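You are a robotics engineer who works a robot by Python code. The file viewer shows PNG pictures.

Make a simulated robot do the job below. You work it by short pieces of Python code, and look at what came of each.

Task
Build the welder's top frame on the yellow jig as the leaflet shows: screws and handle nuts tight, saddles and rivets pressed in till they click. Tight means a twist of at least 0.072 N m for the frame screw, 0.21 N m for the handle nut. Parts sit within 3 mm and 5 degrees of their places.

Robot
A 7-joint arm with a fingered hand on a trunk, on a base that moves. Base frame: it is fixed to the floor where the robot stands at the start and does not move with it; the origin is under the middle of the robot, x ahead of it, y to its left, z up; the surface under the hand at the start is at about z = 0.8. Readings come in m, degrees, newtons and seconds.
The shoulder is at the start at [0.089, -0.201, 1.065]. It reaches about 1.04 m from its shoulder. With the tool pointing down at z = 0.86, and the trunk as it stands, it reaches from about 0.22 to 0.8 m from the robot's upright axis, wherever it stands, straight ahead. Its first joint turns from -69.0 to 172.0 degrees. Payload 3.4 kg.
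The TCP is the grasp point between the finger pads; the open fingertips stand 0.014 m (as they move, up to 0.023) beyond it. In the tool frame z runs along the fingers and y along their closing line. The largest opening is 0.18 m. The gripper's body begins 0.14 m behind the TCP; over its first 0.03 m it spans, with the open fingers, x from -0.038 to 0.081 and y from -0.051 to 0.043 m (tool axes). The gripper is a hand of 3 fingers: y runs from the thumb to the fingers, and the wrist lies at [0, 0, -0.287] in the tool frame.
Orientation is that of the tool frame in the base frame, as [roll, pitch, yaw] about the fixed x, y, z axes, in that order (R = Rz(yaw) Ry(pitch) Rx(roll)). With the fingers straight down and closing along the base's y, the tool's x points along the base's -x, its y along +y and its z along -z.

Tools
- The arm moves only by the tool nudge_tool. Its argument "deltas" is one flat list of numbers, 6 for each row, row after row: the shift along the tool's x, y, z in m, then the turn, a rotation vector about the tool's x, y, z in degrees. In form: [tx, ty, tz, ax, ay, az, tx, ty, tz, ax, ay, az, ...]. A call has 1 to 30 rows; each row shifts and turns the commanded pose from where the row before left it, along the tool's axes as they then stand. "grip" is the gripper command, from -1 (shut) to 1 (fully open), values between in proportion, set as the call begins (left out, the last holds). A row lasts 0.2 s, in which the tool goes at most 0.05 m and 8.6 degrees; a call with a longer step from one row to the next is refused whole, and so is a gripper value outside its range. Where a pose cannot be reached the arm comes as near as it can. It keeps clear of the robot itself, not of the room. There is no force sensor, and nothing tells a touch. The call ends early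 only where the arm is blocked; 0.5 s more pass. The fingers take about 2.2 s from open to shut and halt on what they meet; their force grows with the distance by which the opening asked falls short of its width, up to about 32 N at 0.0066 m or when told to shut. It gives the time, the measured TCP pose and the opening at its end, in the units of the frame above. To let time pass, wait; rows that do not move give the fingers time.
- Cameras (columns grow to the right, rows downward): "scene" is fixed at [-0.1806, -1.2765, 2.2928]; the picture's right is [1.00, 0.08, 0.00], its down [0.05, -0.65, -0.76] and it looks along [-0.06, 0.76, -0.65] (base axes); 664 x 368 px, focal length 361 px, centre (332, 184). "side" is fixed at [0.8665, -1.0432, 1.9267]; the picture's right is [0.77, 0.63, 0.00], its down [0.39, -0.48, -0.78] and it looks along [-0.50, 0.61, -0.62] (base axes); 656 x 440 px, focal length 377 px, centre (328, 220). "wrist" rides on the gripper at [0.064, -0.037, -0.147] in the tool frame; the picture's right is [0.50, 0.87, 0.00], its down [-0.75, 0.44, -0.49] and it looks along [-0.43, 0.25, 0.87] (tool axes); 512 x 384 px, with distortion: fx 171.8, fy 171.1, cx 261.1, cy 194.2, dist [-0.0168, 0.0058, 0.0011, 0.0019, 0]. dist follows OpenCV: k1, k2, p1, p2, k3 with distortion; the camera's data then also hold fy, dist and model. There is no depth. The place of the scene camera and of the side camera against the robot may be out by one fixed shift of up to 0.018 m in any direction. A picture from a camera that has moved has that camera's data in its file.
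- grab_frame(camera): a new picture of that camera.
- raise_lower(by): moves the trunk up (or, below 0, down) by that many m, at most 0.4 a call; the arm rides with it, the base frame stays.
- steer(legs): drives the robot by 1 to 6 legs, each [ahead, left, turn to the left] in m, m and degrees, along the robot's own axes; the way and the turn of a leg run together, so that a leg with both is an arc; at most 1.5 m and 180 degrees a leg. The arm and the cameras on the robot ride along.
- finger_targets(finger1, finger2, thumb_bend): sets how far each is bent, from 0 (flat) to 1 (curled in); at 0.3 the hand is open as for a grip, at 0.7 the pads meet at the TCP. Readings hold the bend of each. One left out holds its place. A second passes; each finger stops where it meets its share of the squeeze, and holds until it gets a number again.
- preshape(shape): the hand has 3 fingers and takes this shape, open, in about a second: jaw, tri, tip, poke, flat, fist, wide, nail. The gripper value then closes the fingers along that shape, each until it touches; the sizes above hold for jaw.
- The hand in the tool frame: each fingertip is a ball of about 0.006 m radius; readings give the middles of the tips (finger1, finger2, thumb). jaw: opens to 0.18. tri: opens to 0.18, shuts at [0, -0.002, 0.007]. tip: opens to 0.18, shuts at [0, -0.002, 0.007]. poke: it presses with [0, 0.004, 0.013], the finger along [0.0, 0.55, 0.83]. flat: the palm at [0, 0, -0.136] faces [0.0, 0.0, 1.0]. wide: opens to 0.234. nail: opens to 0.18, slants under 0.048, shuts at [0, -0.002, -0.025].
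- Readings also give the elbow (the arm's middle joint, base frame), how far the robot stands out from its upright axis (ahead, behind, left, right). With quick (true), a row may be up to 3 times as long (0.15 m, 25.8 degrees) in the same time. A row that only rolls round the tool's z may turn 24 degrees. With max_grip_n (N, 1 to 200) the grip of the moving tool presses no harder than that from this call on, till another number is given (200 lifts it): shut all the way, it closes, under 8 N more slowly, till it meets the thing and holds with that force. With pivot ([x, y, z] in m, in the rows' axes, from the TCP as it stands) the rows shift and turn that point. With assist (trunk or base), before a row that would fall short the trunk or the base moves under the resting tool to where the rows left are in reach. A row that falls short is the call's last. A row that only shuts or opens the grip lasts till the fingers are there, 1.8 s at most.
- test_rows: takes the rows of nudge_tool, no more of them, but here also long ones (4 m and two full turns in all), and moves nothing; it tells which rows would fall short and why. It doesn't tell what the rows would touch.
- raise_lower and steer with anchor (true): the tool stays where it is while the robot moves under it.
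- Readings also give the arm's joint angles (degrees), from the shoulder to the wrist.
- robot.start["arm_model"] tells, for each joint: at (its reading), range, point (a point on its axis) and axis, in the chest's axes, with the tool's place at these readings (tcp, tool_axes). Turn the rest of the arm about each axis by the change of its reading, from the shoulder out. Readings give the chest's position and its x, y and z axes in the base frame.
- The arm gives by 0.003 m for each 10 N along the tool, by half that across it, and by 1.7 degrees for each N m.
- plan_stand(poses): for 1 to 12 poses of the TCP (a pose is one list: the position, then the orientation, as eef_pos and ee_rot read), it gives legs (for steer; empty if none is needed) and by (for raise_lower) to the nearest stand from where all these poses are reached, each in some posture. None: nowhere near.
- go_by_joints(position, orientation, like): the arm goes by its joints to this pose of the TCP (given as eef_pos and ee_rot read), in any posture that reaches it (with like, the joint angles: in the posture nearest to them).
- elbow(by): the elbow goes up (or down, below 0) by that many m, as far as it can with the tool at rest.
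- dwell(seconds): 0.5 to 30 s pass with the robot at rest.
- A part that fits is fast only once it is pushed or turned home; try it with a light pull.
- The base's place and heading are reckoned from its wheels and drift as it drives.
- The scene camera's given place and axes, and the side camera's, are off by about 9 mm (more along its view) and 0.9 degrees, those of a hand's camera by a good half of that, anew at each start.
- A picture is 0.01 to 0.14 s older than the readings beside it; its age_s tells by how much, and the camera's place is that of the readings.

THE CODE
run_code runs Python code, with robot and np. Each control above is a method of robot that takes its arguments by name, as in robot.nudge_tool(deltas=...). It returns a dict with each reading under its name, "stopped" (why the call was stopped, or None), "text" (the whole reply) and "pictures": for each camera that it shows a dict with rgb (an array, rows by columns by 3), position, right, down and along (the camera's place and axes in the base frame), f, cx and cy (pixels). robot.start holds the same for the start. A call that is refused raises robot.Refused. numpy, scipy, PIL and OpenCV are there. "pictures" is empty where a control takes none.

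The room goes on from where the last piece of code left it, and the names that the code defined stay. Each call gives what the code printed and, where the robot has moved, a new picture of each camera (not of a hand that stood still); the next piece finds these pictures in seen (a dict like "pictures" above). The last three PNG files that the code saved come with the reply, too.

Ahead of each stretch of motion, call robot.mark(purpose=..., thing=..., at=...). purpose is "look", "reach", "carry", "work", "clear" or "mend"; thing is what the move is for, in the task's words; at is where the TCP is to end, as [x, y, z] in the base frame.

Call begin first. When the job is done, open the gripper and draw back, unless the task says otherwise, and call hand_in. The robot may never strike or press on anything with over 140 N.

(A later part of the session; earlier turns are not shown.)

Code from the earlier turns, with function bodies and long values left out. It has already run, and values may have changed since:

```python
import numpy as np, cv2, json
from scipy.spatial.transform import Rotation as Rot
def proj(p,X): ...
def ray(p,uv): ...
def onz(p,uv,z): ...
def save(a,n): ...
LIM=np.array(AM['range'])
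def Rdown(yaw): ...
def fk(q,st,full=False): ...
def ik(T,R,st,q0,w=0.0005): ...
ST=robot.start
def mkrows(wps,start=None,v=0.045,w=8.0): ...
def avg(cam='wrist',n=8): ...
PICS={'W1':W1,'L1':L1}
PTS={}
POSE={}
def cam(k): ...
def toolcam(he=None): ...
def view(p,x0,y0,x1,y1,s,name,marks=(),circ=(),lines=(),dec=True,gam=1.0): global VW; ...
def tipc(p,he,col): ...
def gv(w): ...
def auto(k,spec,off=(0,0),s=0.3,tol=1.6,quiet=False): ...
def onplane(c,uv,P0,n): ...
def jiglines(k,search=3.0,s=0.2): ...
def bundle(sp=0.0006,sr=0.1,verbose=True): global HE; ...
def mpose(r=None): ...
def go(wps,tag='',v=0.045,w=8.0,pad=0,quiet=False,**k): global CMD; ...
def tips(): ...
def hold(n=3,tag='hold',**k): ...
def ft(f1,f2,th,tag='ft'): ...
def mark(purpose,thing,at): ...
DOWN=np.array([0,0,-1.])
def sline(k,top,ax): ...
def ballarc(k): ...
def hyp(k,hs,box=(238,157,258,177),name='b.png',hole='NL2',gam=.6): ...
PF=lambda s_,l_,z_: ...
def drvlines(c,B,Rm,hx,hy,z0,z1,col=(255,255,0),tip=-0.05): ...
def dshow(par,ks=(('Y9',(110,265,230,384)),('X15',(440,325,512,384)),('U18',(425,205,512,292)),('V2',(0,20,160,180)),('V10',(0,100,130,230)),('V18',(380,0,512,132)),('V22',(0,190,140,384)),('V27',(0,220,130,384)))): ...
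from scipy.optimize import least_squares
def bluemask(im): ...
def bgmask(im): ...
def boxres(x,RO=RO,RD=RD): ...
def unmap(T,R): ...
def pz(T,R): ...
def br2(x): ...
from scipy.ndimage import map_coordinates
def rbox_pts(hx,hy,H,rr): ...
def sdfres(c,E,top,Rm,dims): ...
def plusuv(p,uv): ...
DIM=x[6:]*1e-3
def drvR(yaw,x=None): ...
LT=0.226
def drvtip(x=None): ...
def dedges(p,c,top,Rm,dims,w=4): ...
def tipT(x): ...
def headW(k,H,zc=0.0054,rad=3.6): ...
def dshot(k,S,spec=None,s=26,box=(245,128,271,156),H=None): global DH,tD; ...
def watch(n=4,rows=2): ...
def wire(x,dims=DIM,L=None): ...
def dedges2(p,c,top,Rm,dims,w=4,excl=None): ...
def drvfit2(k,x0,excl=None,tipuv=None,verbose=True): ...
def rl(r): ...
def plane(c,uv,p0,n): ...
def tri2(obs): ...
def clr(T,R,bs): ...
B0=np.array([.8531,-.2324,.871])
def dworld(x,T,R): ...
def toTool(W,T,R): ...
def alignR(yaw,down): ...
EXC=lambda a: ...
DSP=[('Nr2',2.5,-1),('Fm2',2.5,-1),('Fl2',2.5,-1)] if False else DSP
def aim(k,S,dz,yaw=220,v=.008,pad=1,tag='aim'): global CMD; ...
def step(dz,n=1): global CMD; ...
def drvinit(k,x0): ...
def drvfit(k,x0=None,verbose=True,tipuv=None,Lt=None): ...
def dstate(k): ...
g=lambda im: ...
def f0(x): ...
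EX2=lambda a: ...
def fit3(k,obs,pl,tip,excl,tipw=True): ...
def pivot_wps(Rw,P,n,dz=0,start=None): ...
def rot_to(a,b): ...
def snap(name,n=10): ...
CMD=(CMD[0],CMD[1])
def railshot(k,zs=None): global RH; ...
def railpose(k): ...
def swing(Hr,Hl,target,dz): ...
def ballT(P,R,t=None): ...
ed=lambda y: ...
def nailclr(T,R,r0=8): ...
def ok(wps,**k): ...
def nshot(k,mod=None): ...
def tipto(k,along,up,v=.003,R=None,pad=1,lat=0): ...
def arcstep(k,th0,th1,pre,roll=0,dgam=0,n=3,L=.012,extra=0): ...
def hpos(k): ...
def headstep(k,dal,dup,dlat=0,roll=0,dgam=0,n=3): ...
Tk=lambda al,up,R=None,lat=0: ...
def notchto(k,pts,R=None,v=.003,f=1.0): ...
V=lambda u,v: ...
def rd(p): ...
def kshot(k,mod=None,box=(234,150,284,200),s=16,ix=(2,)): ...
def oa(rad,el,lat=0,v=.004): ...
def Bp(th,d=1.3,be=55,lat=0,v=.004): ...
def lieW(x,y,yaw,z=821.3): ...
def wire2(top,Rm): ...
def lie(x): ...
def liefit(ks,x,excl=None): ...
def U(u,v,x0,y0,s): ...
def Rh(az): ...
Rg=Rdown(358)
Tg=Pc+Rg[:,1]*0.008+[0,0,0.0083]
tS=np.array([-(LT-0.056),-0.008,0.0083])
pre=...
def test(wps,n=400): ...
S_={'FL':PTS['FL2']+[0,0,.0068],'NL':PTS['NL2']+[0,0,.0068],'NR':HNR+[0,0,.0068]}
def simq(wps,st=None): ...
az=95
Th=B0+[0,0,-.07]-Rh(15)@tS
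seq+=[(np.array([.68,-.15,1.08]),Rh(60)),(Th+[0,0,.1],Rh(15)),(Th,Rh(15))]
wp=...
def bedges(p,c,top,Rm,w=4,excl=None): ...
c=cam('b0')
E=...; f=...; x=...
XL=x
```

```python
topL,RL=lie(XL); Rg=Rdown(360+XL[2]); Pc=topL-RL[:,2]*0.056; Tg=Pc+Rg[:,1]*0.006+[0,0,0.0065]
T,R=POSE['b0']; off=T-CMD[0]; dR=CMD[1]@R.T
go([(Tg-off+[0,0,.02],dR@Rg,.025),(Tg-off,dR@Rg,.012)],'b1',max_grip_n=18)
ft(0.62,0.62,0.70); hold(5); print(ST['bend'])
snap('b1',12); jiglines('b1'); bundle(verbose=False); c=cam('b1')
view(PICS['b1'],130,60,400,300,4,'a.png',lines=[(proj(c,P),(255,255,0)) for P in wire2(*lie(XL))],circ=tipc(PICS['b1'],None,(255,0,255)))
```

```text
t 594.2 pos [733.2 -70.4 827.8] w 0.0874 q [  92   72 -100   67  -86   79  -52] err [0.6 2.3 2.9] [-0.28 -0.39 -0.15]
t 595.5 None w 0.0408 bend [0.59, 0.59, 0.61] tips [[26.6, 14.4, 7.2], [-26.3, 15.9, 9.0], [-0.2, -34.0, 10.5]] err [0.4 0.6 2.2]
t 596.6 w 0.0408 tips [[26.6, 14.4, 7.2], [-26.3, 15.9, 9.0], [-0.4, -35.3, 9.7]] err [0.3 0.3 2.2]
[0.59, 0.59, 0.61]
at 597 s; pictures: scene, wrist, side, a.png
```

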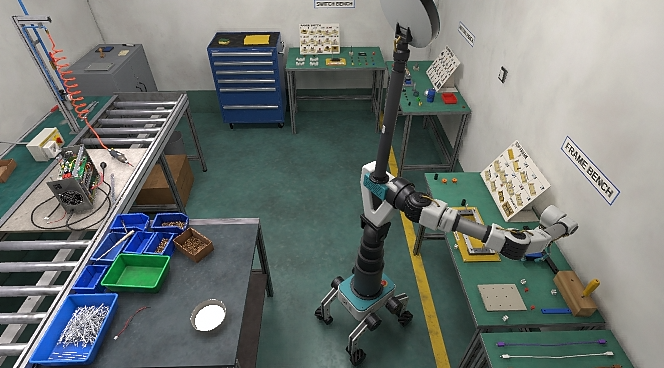

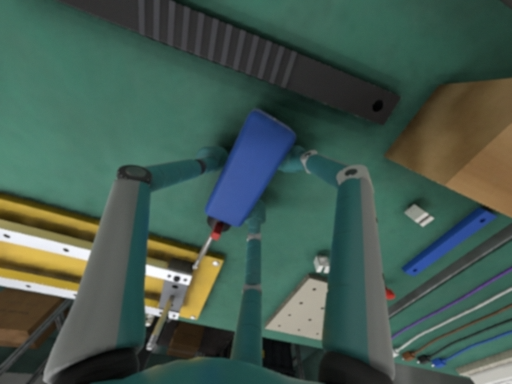

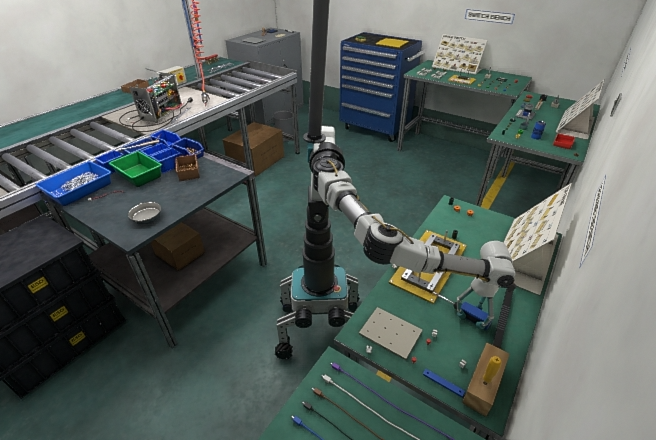

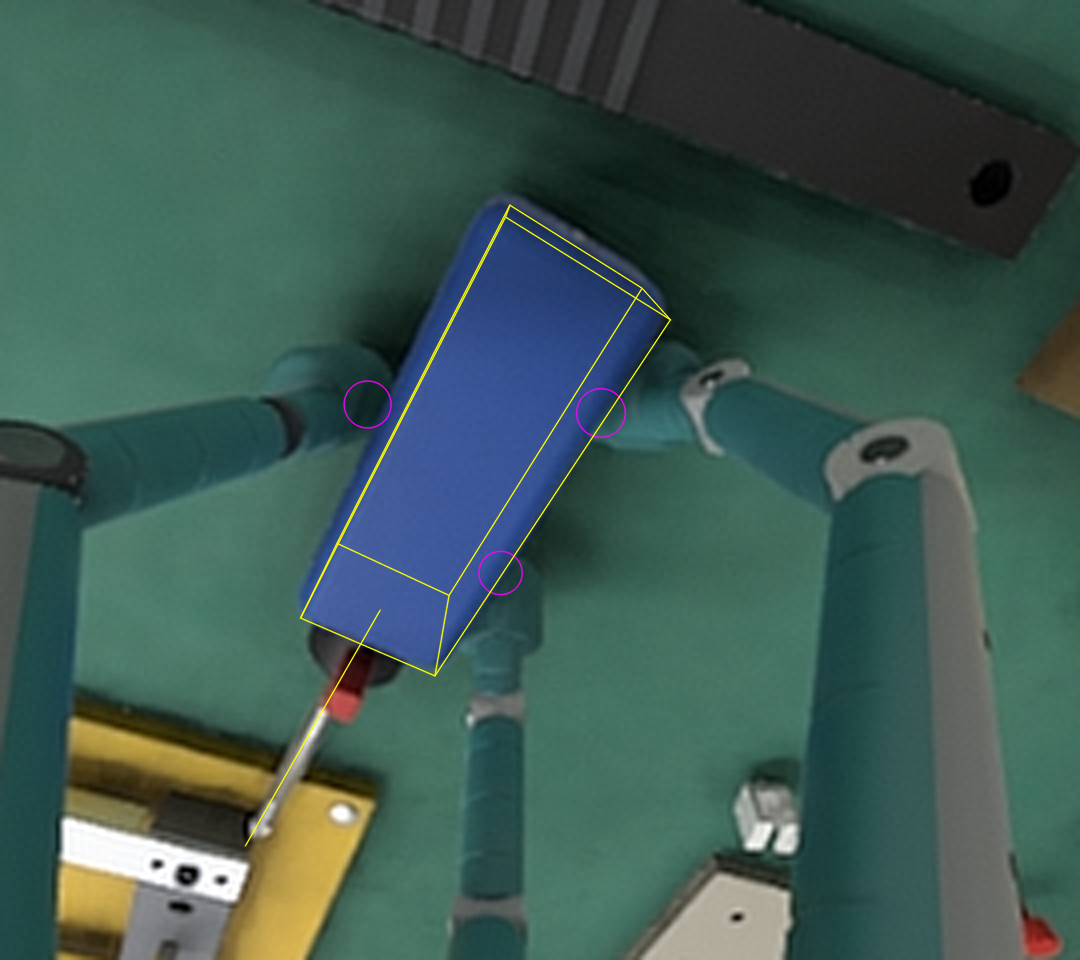

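```python
def hfit(k,top,Rm,excl=None,extra=None,verbose=True):
    """driver pose in the tool frame from the blue outline"""
    p=PICS[k]; c=toolcam(); R0=Rm.copy(); ctr=top-Rm[:,2]*.054
    mk=lambda x:(lambda R_:(ctr+x[:3]*1e-3+R_[:,2]*.054,R_))(Rot.from_rotvec(np.radians(x[3:6])).as_matrix()@R0)
    x=np.zeros(6)
    for w_ in (5,3,2.5):
        E=bedges(p,c,*mk(x),w=w_,excl=excl); D_=(np.array([ray(c,u) for u in E]),)
        def fr(x):
            t,R_=mk(x); r=[sdfres(c,D_,t,R_,DIM)+.25,x*np.array([.05,.05,.15,.1,.1,.1])]
            if extra: r.append(extra(t,R_))
            return np.concatenate(r)
        f=least_squares(fr,x,loss='soft_l1',f_scale=.5,diff_step=None); x=f.x
    t,R_=mk(x)
    if verbose: print(k,'n',len(E),np.round(np.percentile(np.abs(f.fun[:len(E)]),[50,90]),2),'ctr',np.round((t-R_[:,2]*.054)*1e3,1),'axis',np.round(R_[:,2],3),'ex',np.round(R_[:,0],3),'tip',np.round((t-R_[:,2]*LT)*1e3,1),'tips in body',np.round((np.array(p['rd']['fingertips'])-t)@R_*1e3,1).tolist())
    return t,R_,E
T,R=POSE['b1']; tH,RH,E=hfit('b1',R.T@(topL+[0,.003,0]-T),R.T@RL)
mark('carry','cordless driver',CMD[0]+[0,0,.1])
go([(CMD[0]+[.002,0,.006],CMD[1],.004),(CMD[0]+[.004,0,.024],CMD[1],.009)],'b2',pad=1); print(tips(),ST['bend'])
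snap('b2',12); tH,RH,E=hfit('b2',tH,RH); c=toolcam()
view(PICS['b2'],170,90,340,290,5,'a.png',marks=[(e,(255,0,0)) for e in E],lines=[(proj(c,P),(255,255,0)) for P in wire2(tH,RH)])
```

```text
b1 n 112 [0.33 0.66] ctr [  0.4 -10.    7.1] axis [ 0.998 -0.031 -0.052] ex [ 0.052 -0.021  0.998] tip [-171.3   -4.7   16.1] tips in body [[0.9, -25.3, -28.6], [-0.1, -25.1, -81.6], [3.0, 25.2, -54.2]]
t 598.5 pos [737.1 -71.1 850.9] w 0.0412 q [ 94  72 -99  66 -87  82 -53] err [0.5 1.6 2. ] [-0.38 -0.49 -0.15]
[[26.0, 12.8, 7.9], [-25.7, 12.5, 8.5], [-0.1, -37.5, 10.9]] [0.6, 0.6, 0.6]
b2 n 140 [0.27 0.71] ctr [  3.1 -12.2   6.6] axis [ 1.    -0.014 -0.01 ] ex [0.011 0.018 1.   ] tip [-168.9   -9.8    8.4] tips in body [[2.0, -25.3, -31.5], [2.0, -24.3, -83.2], [3.8, 25.4, -56.9]]
at 599 s; pictures: scene, wrist, side, a.png
```

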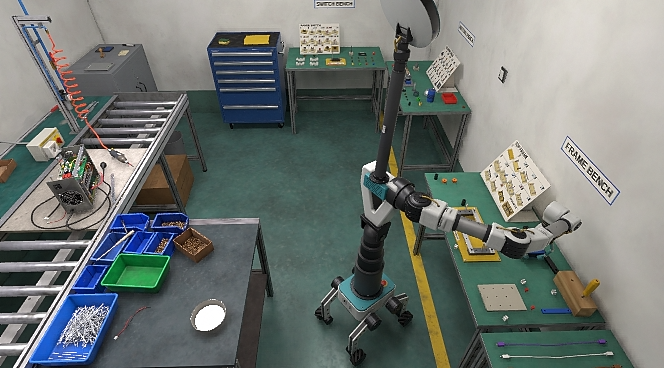

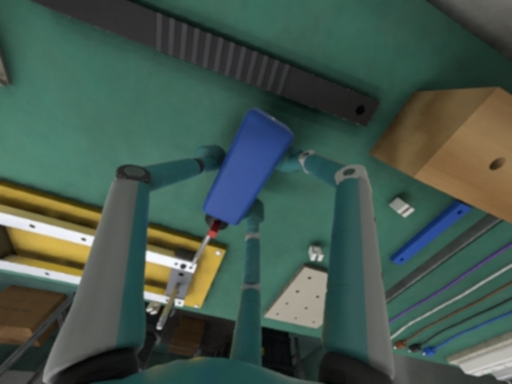

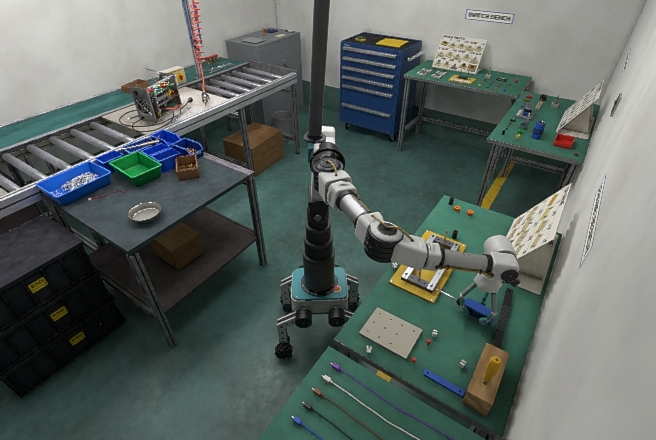

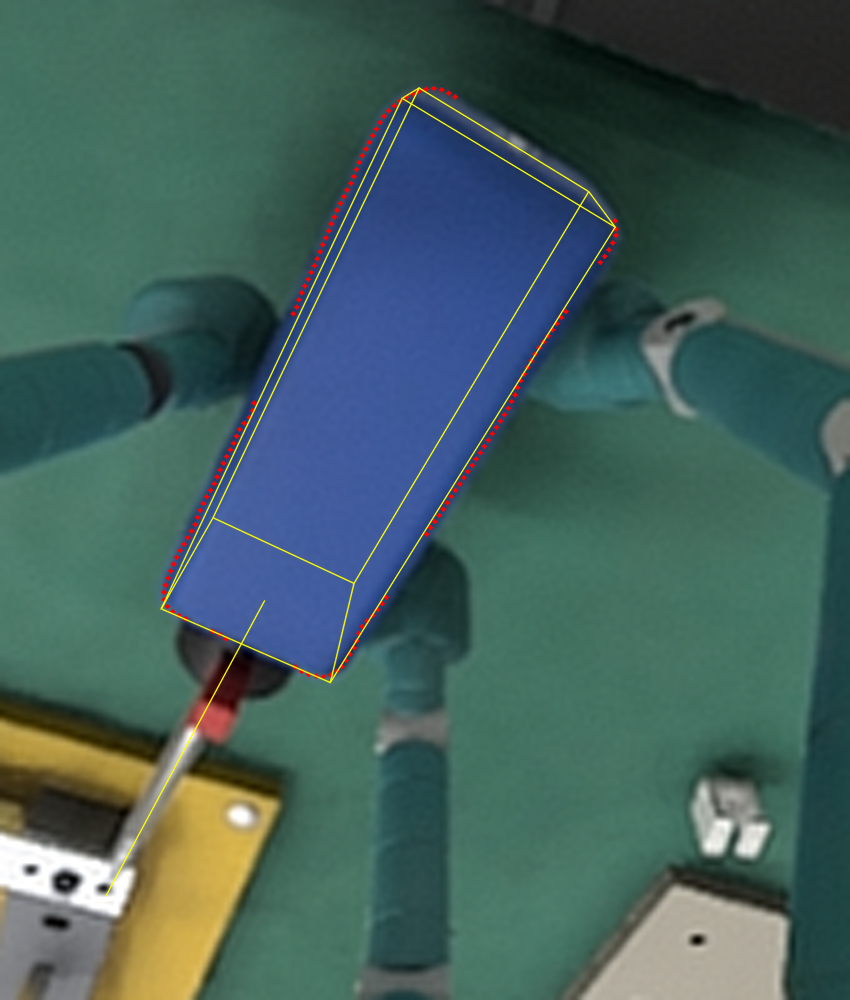

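```python
tS=tH-RH[:,2]*LT
TF=S_['FL']-Rh(95)@tS
mark('carry','cordless driver',TF+[0,0,.03])
wp=[(CMD[0]+[0,0,.06],CMD[1],.025),(np.array([.69,-.02,1.07]),Rh(50),.03,6.5)]
assert ok(wp+[(TF+[0,0,.04],Rh(95))])
go(wp,'b3'); print(tips(),ST['bend'])
snap('b3',12); tH,RH,E=hfit('b3',tH,RH); c=toolcam()
view(PICS['b3'],150,80,340,300,5,'a.png',marks=[(e,(255,0,0)) for e in E],lines=[(proj(c,P),(255,255,0)) for P in wire2(tH,RH)])
```

```text
t 602.9 pos [ 690.1  -17.7 1071.7] w 0.0395 q [  85  111 -100  112 -112  -20  -73] err [0.1 2.3 1.7] [ 0.11 -0.09 -0.08]
[[22.4, 13.2, 6.5], [-24.9, 13.3, 9.2], [-0.1, -37.5, 10.9]] [0.61, 0.6, 0.6]
b3 n 145 [0.2  0.81] ctr [  1.2 -12.4   4.7] axis [ 0.997  0.    -0.083] ex [0.083 0.045 0.996] tip [-170.2  -12.4   19. ] tips in body [[4.8, -25.4, -33.0], [3.5, -25.6, -80.3], [5.0, 25.3, -55.8]]
at 603 s; pictures: scene, wrist, side, a.png
```

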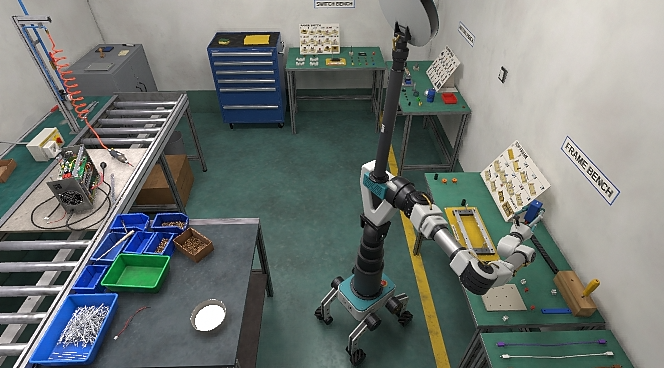

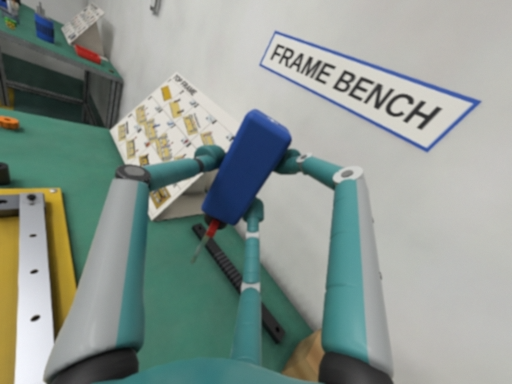

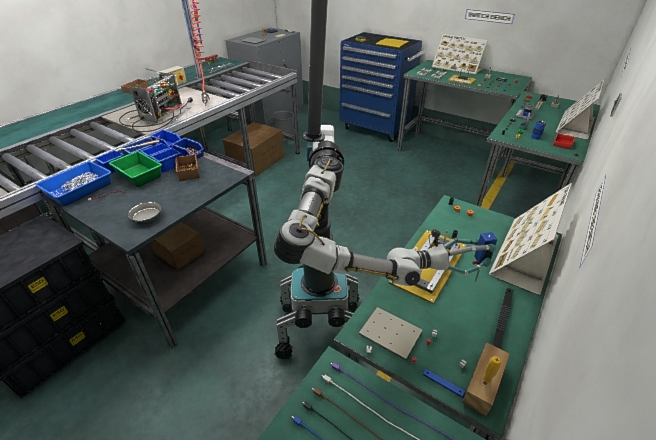

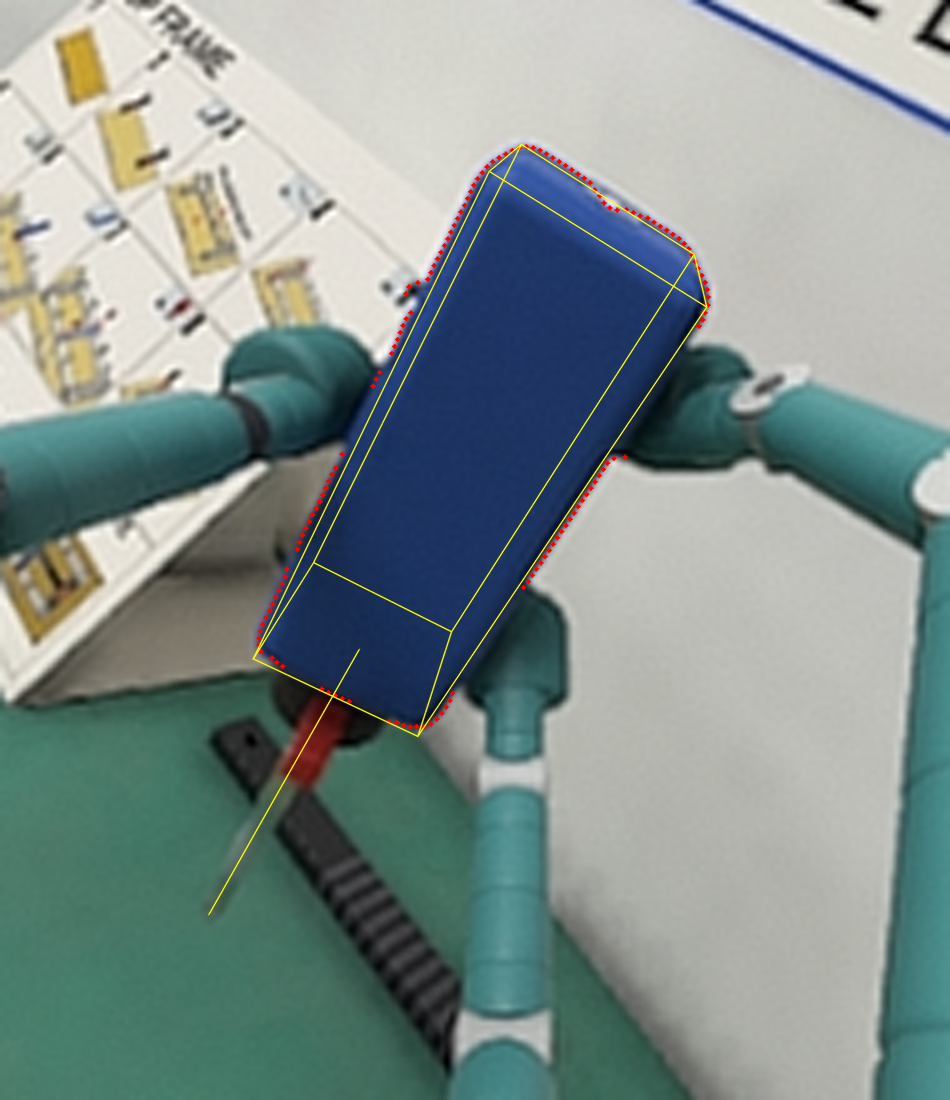

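```python
snap('b3',48); c=toolcam()
def enh(k,box,s,lo=None,hi=None,**kw):
    a=view(PICS[k],*box,s,None).astype(float); lo=np.percentile(a,1,axis=(0,1)) if lo is None else lo; hi=np.percentile(a,99,axis=(0,1)) if hi is None else hi
    return np.clip((a-lo)/(hi-lo)*255,0,255).astype(np.uint8)
box=(180,215,230,275)
save(np.hstack([view(PICS['b3'],*box,14,None,lines=[(proj(c,P),(255,255,0)) for P in wire2(tH,RH)[-1:]]),enh('b3',box,14,lo=np.array([30,60,50]),hi=np.array([140,150,140]))]),'a.png')
print(proj(c,tH-RH[:,2]*LT))
ps=avg('side',32); T,R=mpose()
print(T+R@tH)
save(np.hstack([view(ps,440,200,530,320,8,None,dec=False,lines=[(proj(ps,T+P@R.T),(255,255,0)) for P in wire2(tH,RH)]),view(ps,440,200,530,320,8,None,dec=False)]),'b.png')
```

```text
[191.26589393 262.46315385]
[ 0.68059624 -0.00973105  1.12672186]
at 603 s; pictures: a.png, b.png
```

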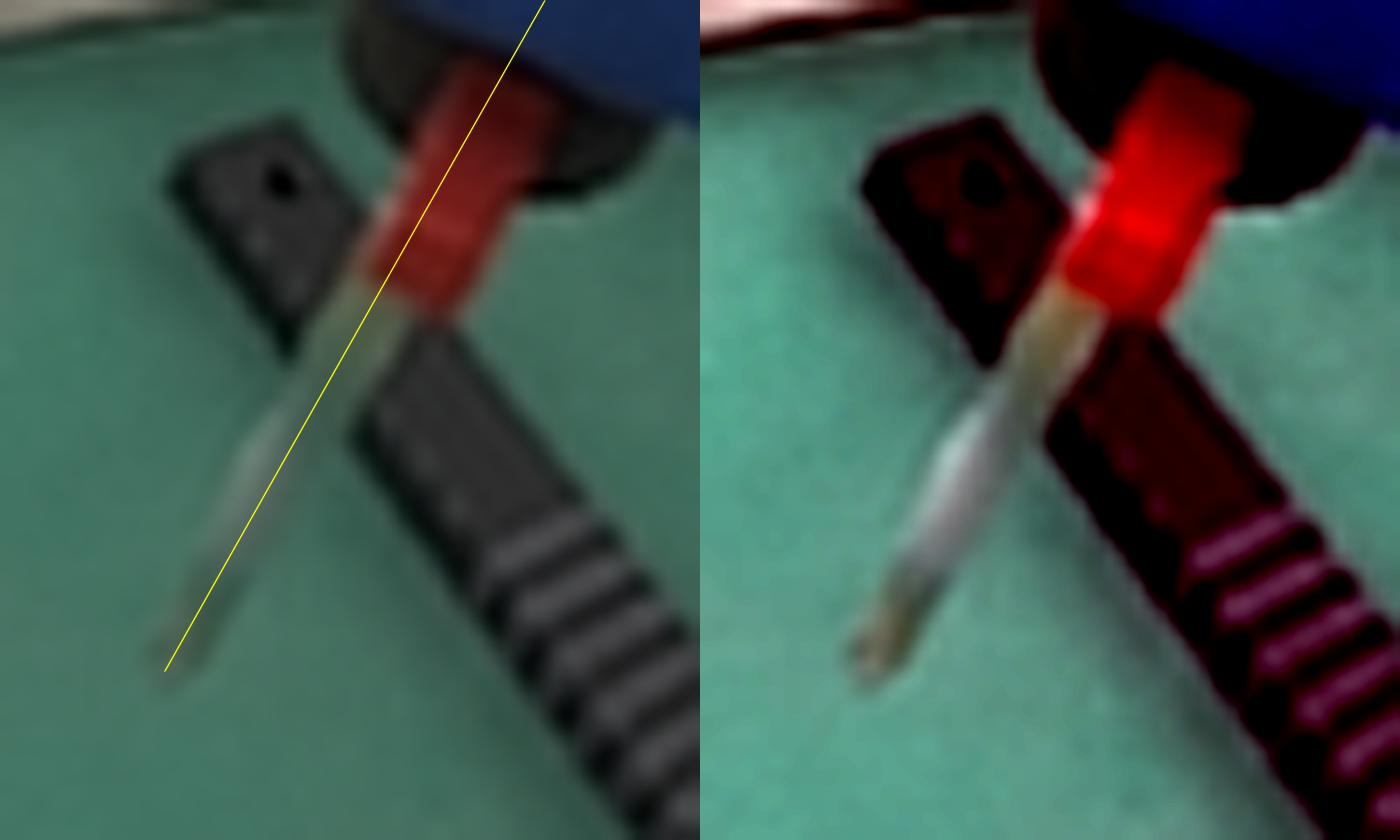

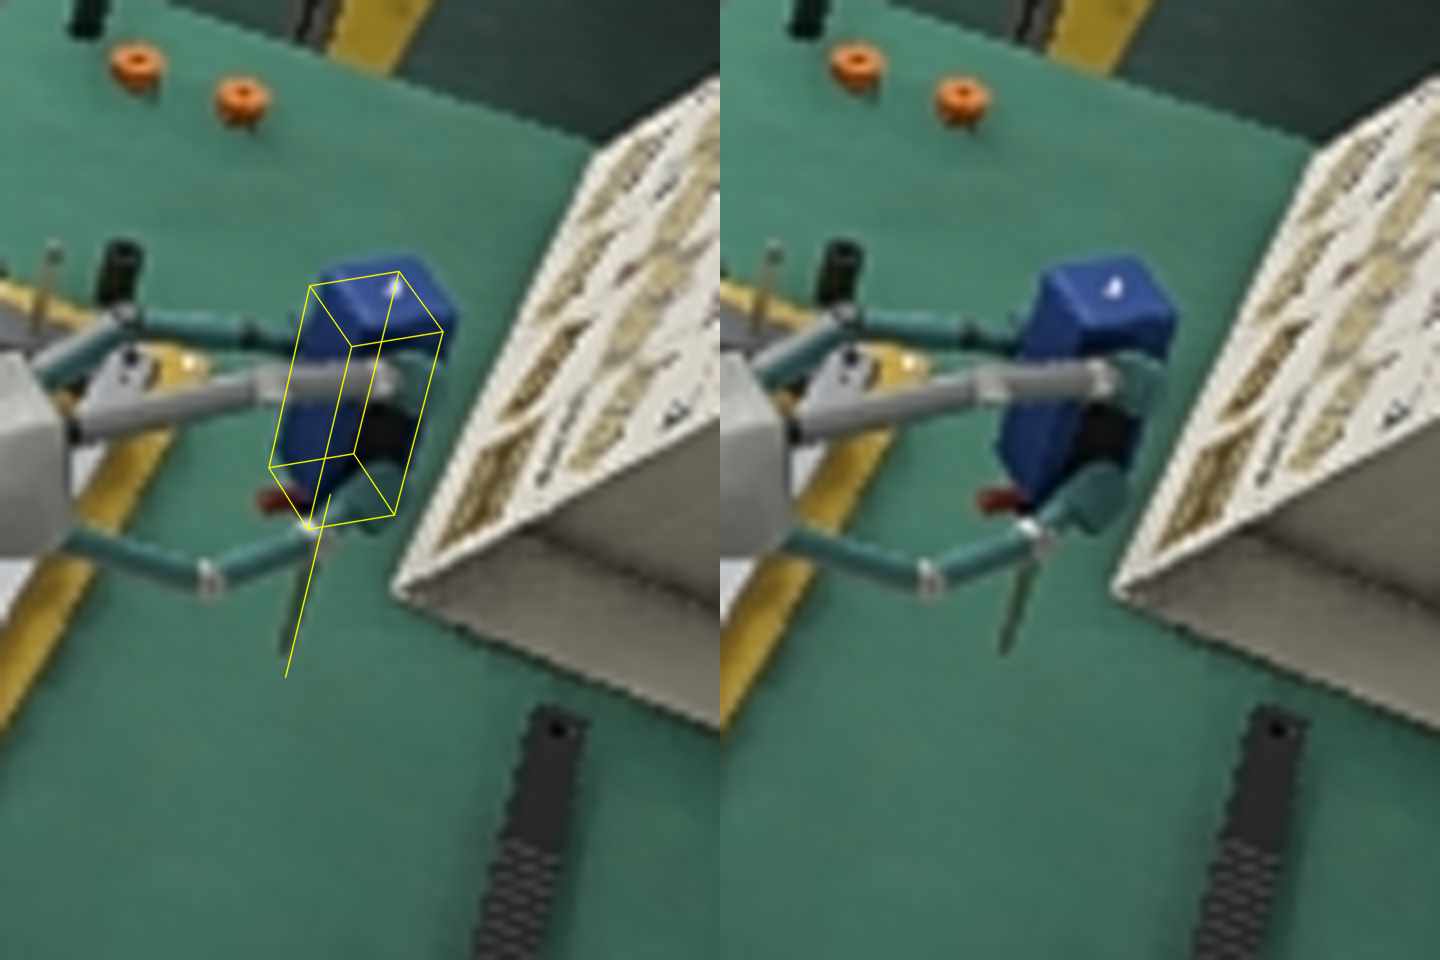

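```python
ims=[]; BX={}
topL,RL=lie(XL)
for k in ('a8','a10','a12','a14','b0','a13'):
    c=cam(k); P=np.array([topL-RL[:,2]*L_ for L_ in (.216,.221,.226)]); uv=proj(c,P); x0,y0=np.round(uv[1]-14).astype(int); BX[k]=(x0,y0)
    ims.append(view(PICS[k],x0,y0,x0+28,y0+28,18,None,marks=[(u,(255,0,0)) for u in uv],gam=.8))
save(np.vstack([np.hstack(ims[:3]),np.hstack(ims[3:])]),'a.png')
```

```text
at 603 s; pictures: a.png
```

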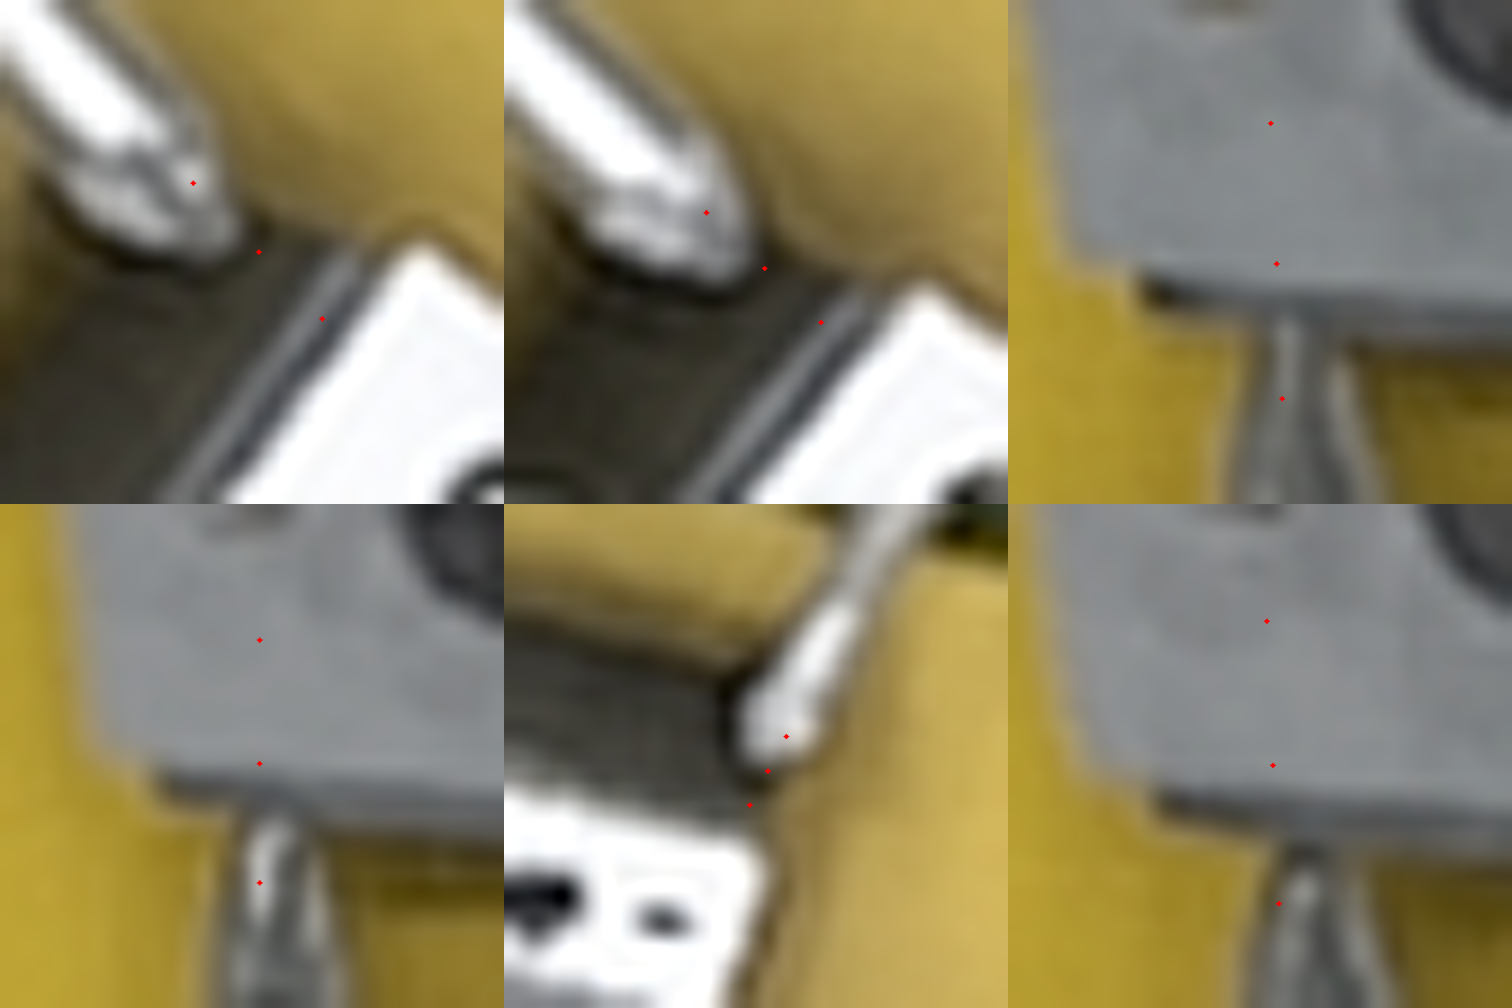

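```python
LT=0.220; c=toolcam(); tipuv=np.array([191.8,262.75])
def ex_(t,R_): return (proj(toolcam(),t-R_[:,2]*LT)-tipuv)*4
tH,RH,E=hfit('b3',tH,RH,extra=ex_); tS=tH-RH[:,2]*LT
def upR(az):
    R=Rh(az); w=R@RH[:,2]; ax=np.cross(w,[0,0,1.]); s=np.linalg.norm(ax); return Rot.from_rotvec(ax/s*np.arcsin(s)).as_matrix()@R
Ru=upR(92); TF=S_['FL']-Ru@tS; print(TF*1e3)
wp=[(np.r_[.60,.10,1.06],upR(75),.035,6.5),(TF+[0,0,.028],Ru,.03,6.5),(TF+[0,0,.014],Ru,.01)]
assert ok(wp)
mark('carry','cordless driver',TF+[0,0,.005])
go(wp,'b4'); print(tips(),ST['bend'])
snap('b4',32); print(auto('b4',DSP,quiet=True)); print(jiglines('b4')); bundle(verbose=['b4']); tH,RH,E=hfit('b4',tH,RH,extra=ex_); c=cam('b4')
view(PICS['b4'],150,225,260,335,10,'a.png',marks=[(proj(c,PTS[n]),(255,0,0)) for n in ('FL2','NL2','Fl2','Nl2','Fm2','Nm2','Dstud')]+[(proj(c,S_['FL']),(0,255,0)),(proj(toolcam(),tS),(0,255,255))])
```

```text
b3 n 143 [0.22 0.76] ctr [  1.4 -12.3   4.9] axis [ 0.998 -0.002 -0.058] ex [0.058 0.049 0.997] tip [-164.3  -12.1   14.6] tips in body [[4.1, -25.4, -33.1], [4.0, -25.4, -80.5], [4.6, 25.4, -55.8]]
[ 539.78537818  221.24556731 1002.03133809]
t 607.9 pos [ 540.2  223.3 1017.2] w 0.0391 q [ -46  110   19  104 -127  -38  -56] err [0.4 2.  1.1] [-0.03 -0.23 -0.27]
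[[22.2, 11.9, 7.6], [-23.6, 12.4, 8.8], [-0.1, -37.5, 10.9]] [0.62, 0.61, 0.6]
None
JcLn-JcLf:31 JcLf-JcRf:25 JcRn-JcLn:20 
HE [ 0.93  9.38 -4.93] [ 0.272 -0.263  0.034] cost 675.5 2790 ('B', [-0.2, 6.4, 0.2], [0.02, -0.06, 0.12])
b4 n 1 rms 0.58 d [-0.1  0.3  0.6] [-0.03  0.06 -0.04] sd [0.3 0.4 0.3] [('Fl2', [0.8, 0.0])] lines [[-0.1, -0.0], [0.1, -0.2], [0.2, -0.1]]
b4 n 125 [0.29 0.75] ctr [  1.  -12.8   5.1] axis [ 0.998  0.001 -0.057] ex [0.057 0.041 0.998] tip [-164.7  -13.1   14.6] tips in body [[4.7, -24.5, -33.0], [3.3, -25.2, -78.8], [4.7, 24.9, -55.5]]
at 608 s; pictures: scene, wrist, side, a.png
```

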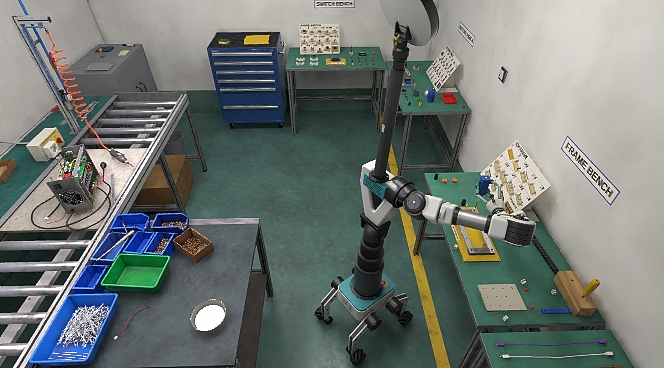

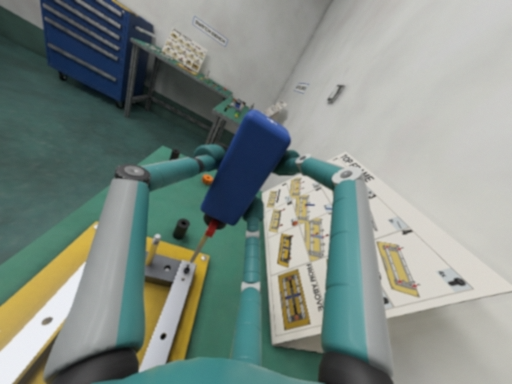

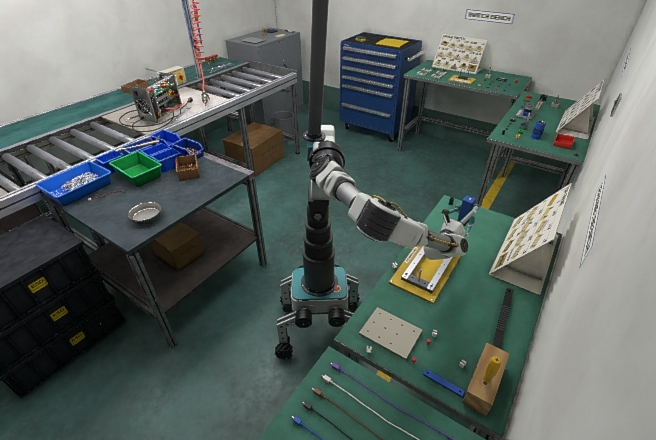

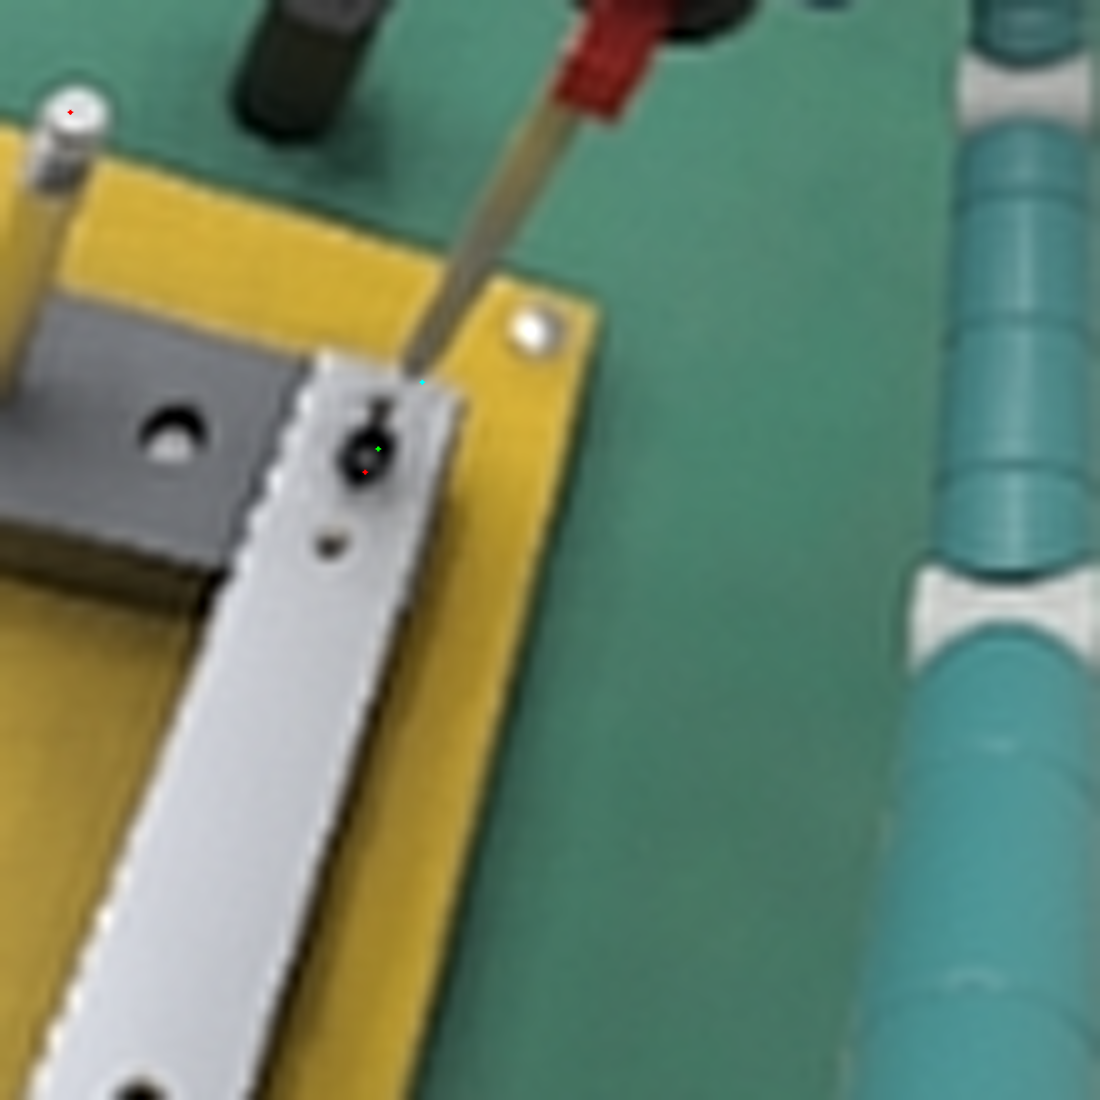

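```python
def zshow(k,S,box=None,s=26,name='a.png',gam=.9):
    c=cam(k); tc=toolcam(); u=proj(tc,tS)
    if box is None: box=(178,250,204,280)
    ax=[(proj(tc,np.linspace(tH-RH[:,2]*.16,tH-RH[:,2]*LT,5)),(0,255,255))]
    a=view(PICS[k],*box,s,None,gam=gam,marks=[(u,(0,255,255)),(proj(c,S),(0,255,0))],lines=sline(k,S,DOWN)+ax); b=view(PICS[k],*box,s,None,gam=gam)
    save(np.hstack([a,b]),name)
zshow('b4',S_['FL'])
```

```text
at 608 s; pictures: a.png
```

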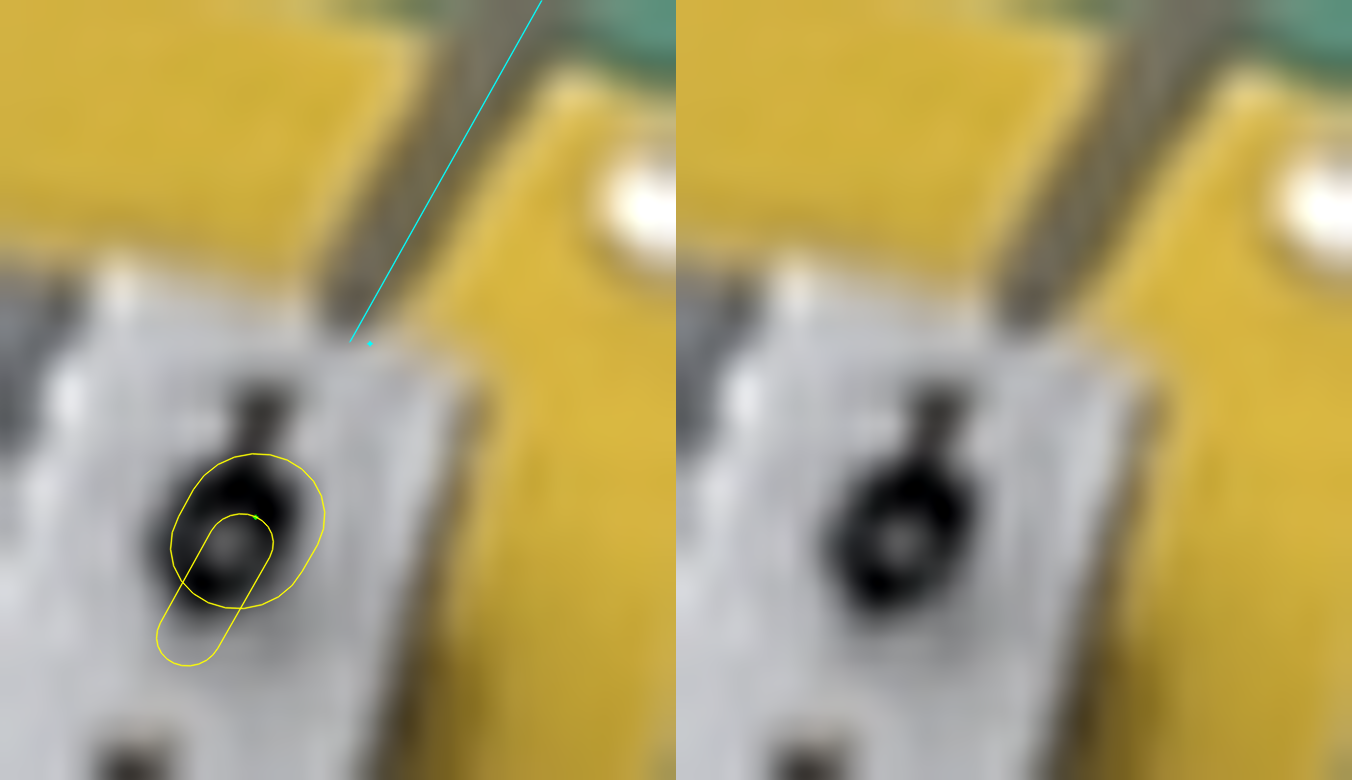

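```python
tipuv=np.array([190.85,261.9]); tH,RH,E=hfit('b4',tH,RH,extra=ex_); tS=onplane(toolcam(),tipuv,tH-RH[:,2]*LT,RH[:,2]) if False else tH-RH[:,2]*LT
print(proj(toolcam(),tS))
S_['FL']=onz(cam('b4'),U(234,519,178,250,26),.837); print(S_['FL']*1e3)
def aim2(k,S,dz,az=92,v=.006,f=1.):
    T,R=POSE[k]; Rn=upR(az); dR=CMD[1]@R.T; Tn=S+[0,0,dz]-Rn@tS
    return go([(Tn+(CMD[0]-T)*f,dR@Rn)],'aim',v=v,pad=1)
def dsh(k,S,refit=True,show=True):
    global tH,RH,tS
    snap(k,32); jiglines(k); bundle(verbose=False); T,R=POSE[k]
    t0,R0,_=hfit(k,tH,RH,extra=ex_,verbose=False); HF_[k]=(t0,R0)
    print(k,'t',ST['time'],'tips',tips(),'ctr',np.round((t0-R0[:,2]*.054)*1e3,1),'ex',np.round(R0[:,0],3),'tip-head',np.round((T+R@tS-S)*1e3,1),'pose-cmd',np.round((T-CMD[0])*1e3,1),'lean',np.round(np.degrees((R@R0[:,2])[:2]),1))
    if show: zshow(k,S)
HF_={}
mark('work','frame screw',S_['FL']-upR(92)@tS)
aim2('b4',S_['FL'],.0035); dsh('b5',S_['FL'])
```

```text
b4 n 126 [0.25 0.68] ctr [  1.  -13.1   4.9] axis [ 0.998  0.004 -0.064] ex [0.064 0.027 0.998] tip [-164.7  -13.7   15.6] tips in body [[4.7, -24.7, -32.9], [3.0, -25.5, -78.7], [5.2, 24.6, -55.6]]
[190.80292817 261.86922137]
[526.29710158 225.32545311 837.        ]
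t 609.0 pos [ 539.   220.2 1004.7] w 0.0391 q [ -47  111   20  104 -127  -39  -56] err [-0.   1.5  0.8] [-0.26 -0.09 -0.14]
b5 t 609.0 tips [[22.2, 11.9, 7.6], [-23.6, 12.4, 8.8], [-0.1, -37.5, 10.9]] ctr [  1.2 -13.2   4.6] ex [0.065 0.019 0.998] tip-head [-0.5 -1.2  3.4] pose-cmd [0.2 1.6 1.8] lean [0.  0.1]
at 609 s; pictures: scene, wrist, side, a.png
```

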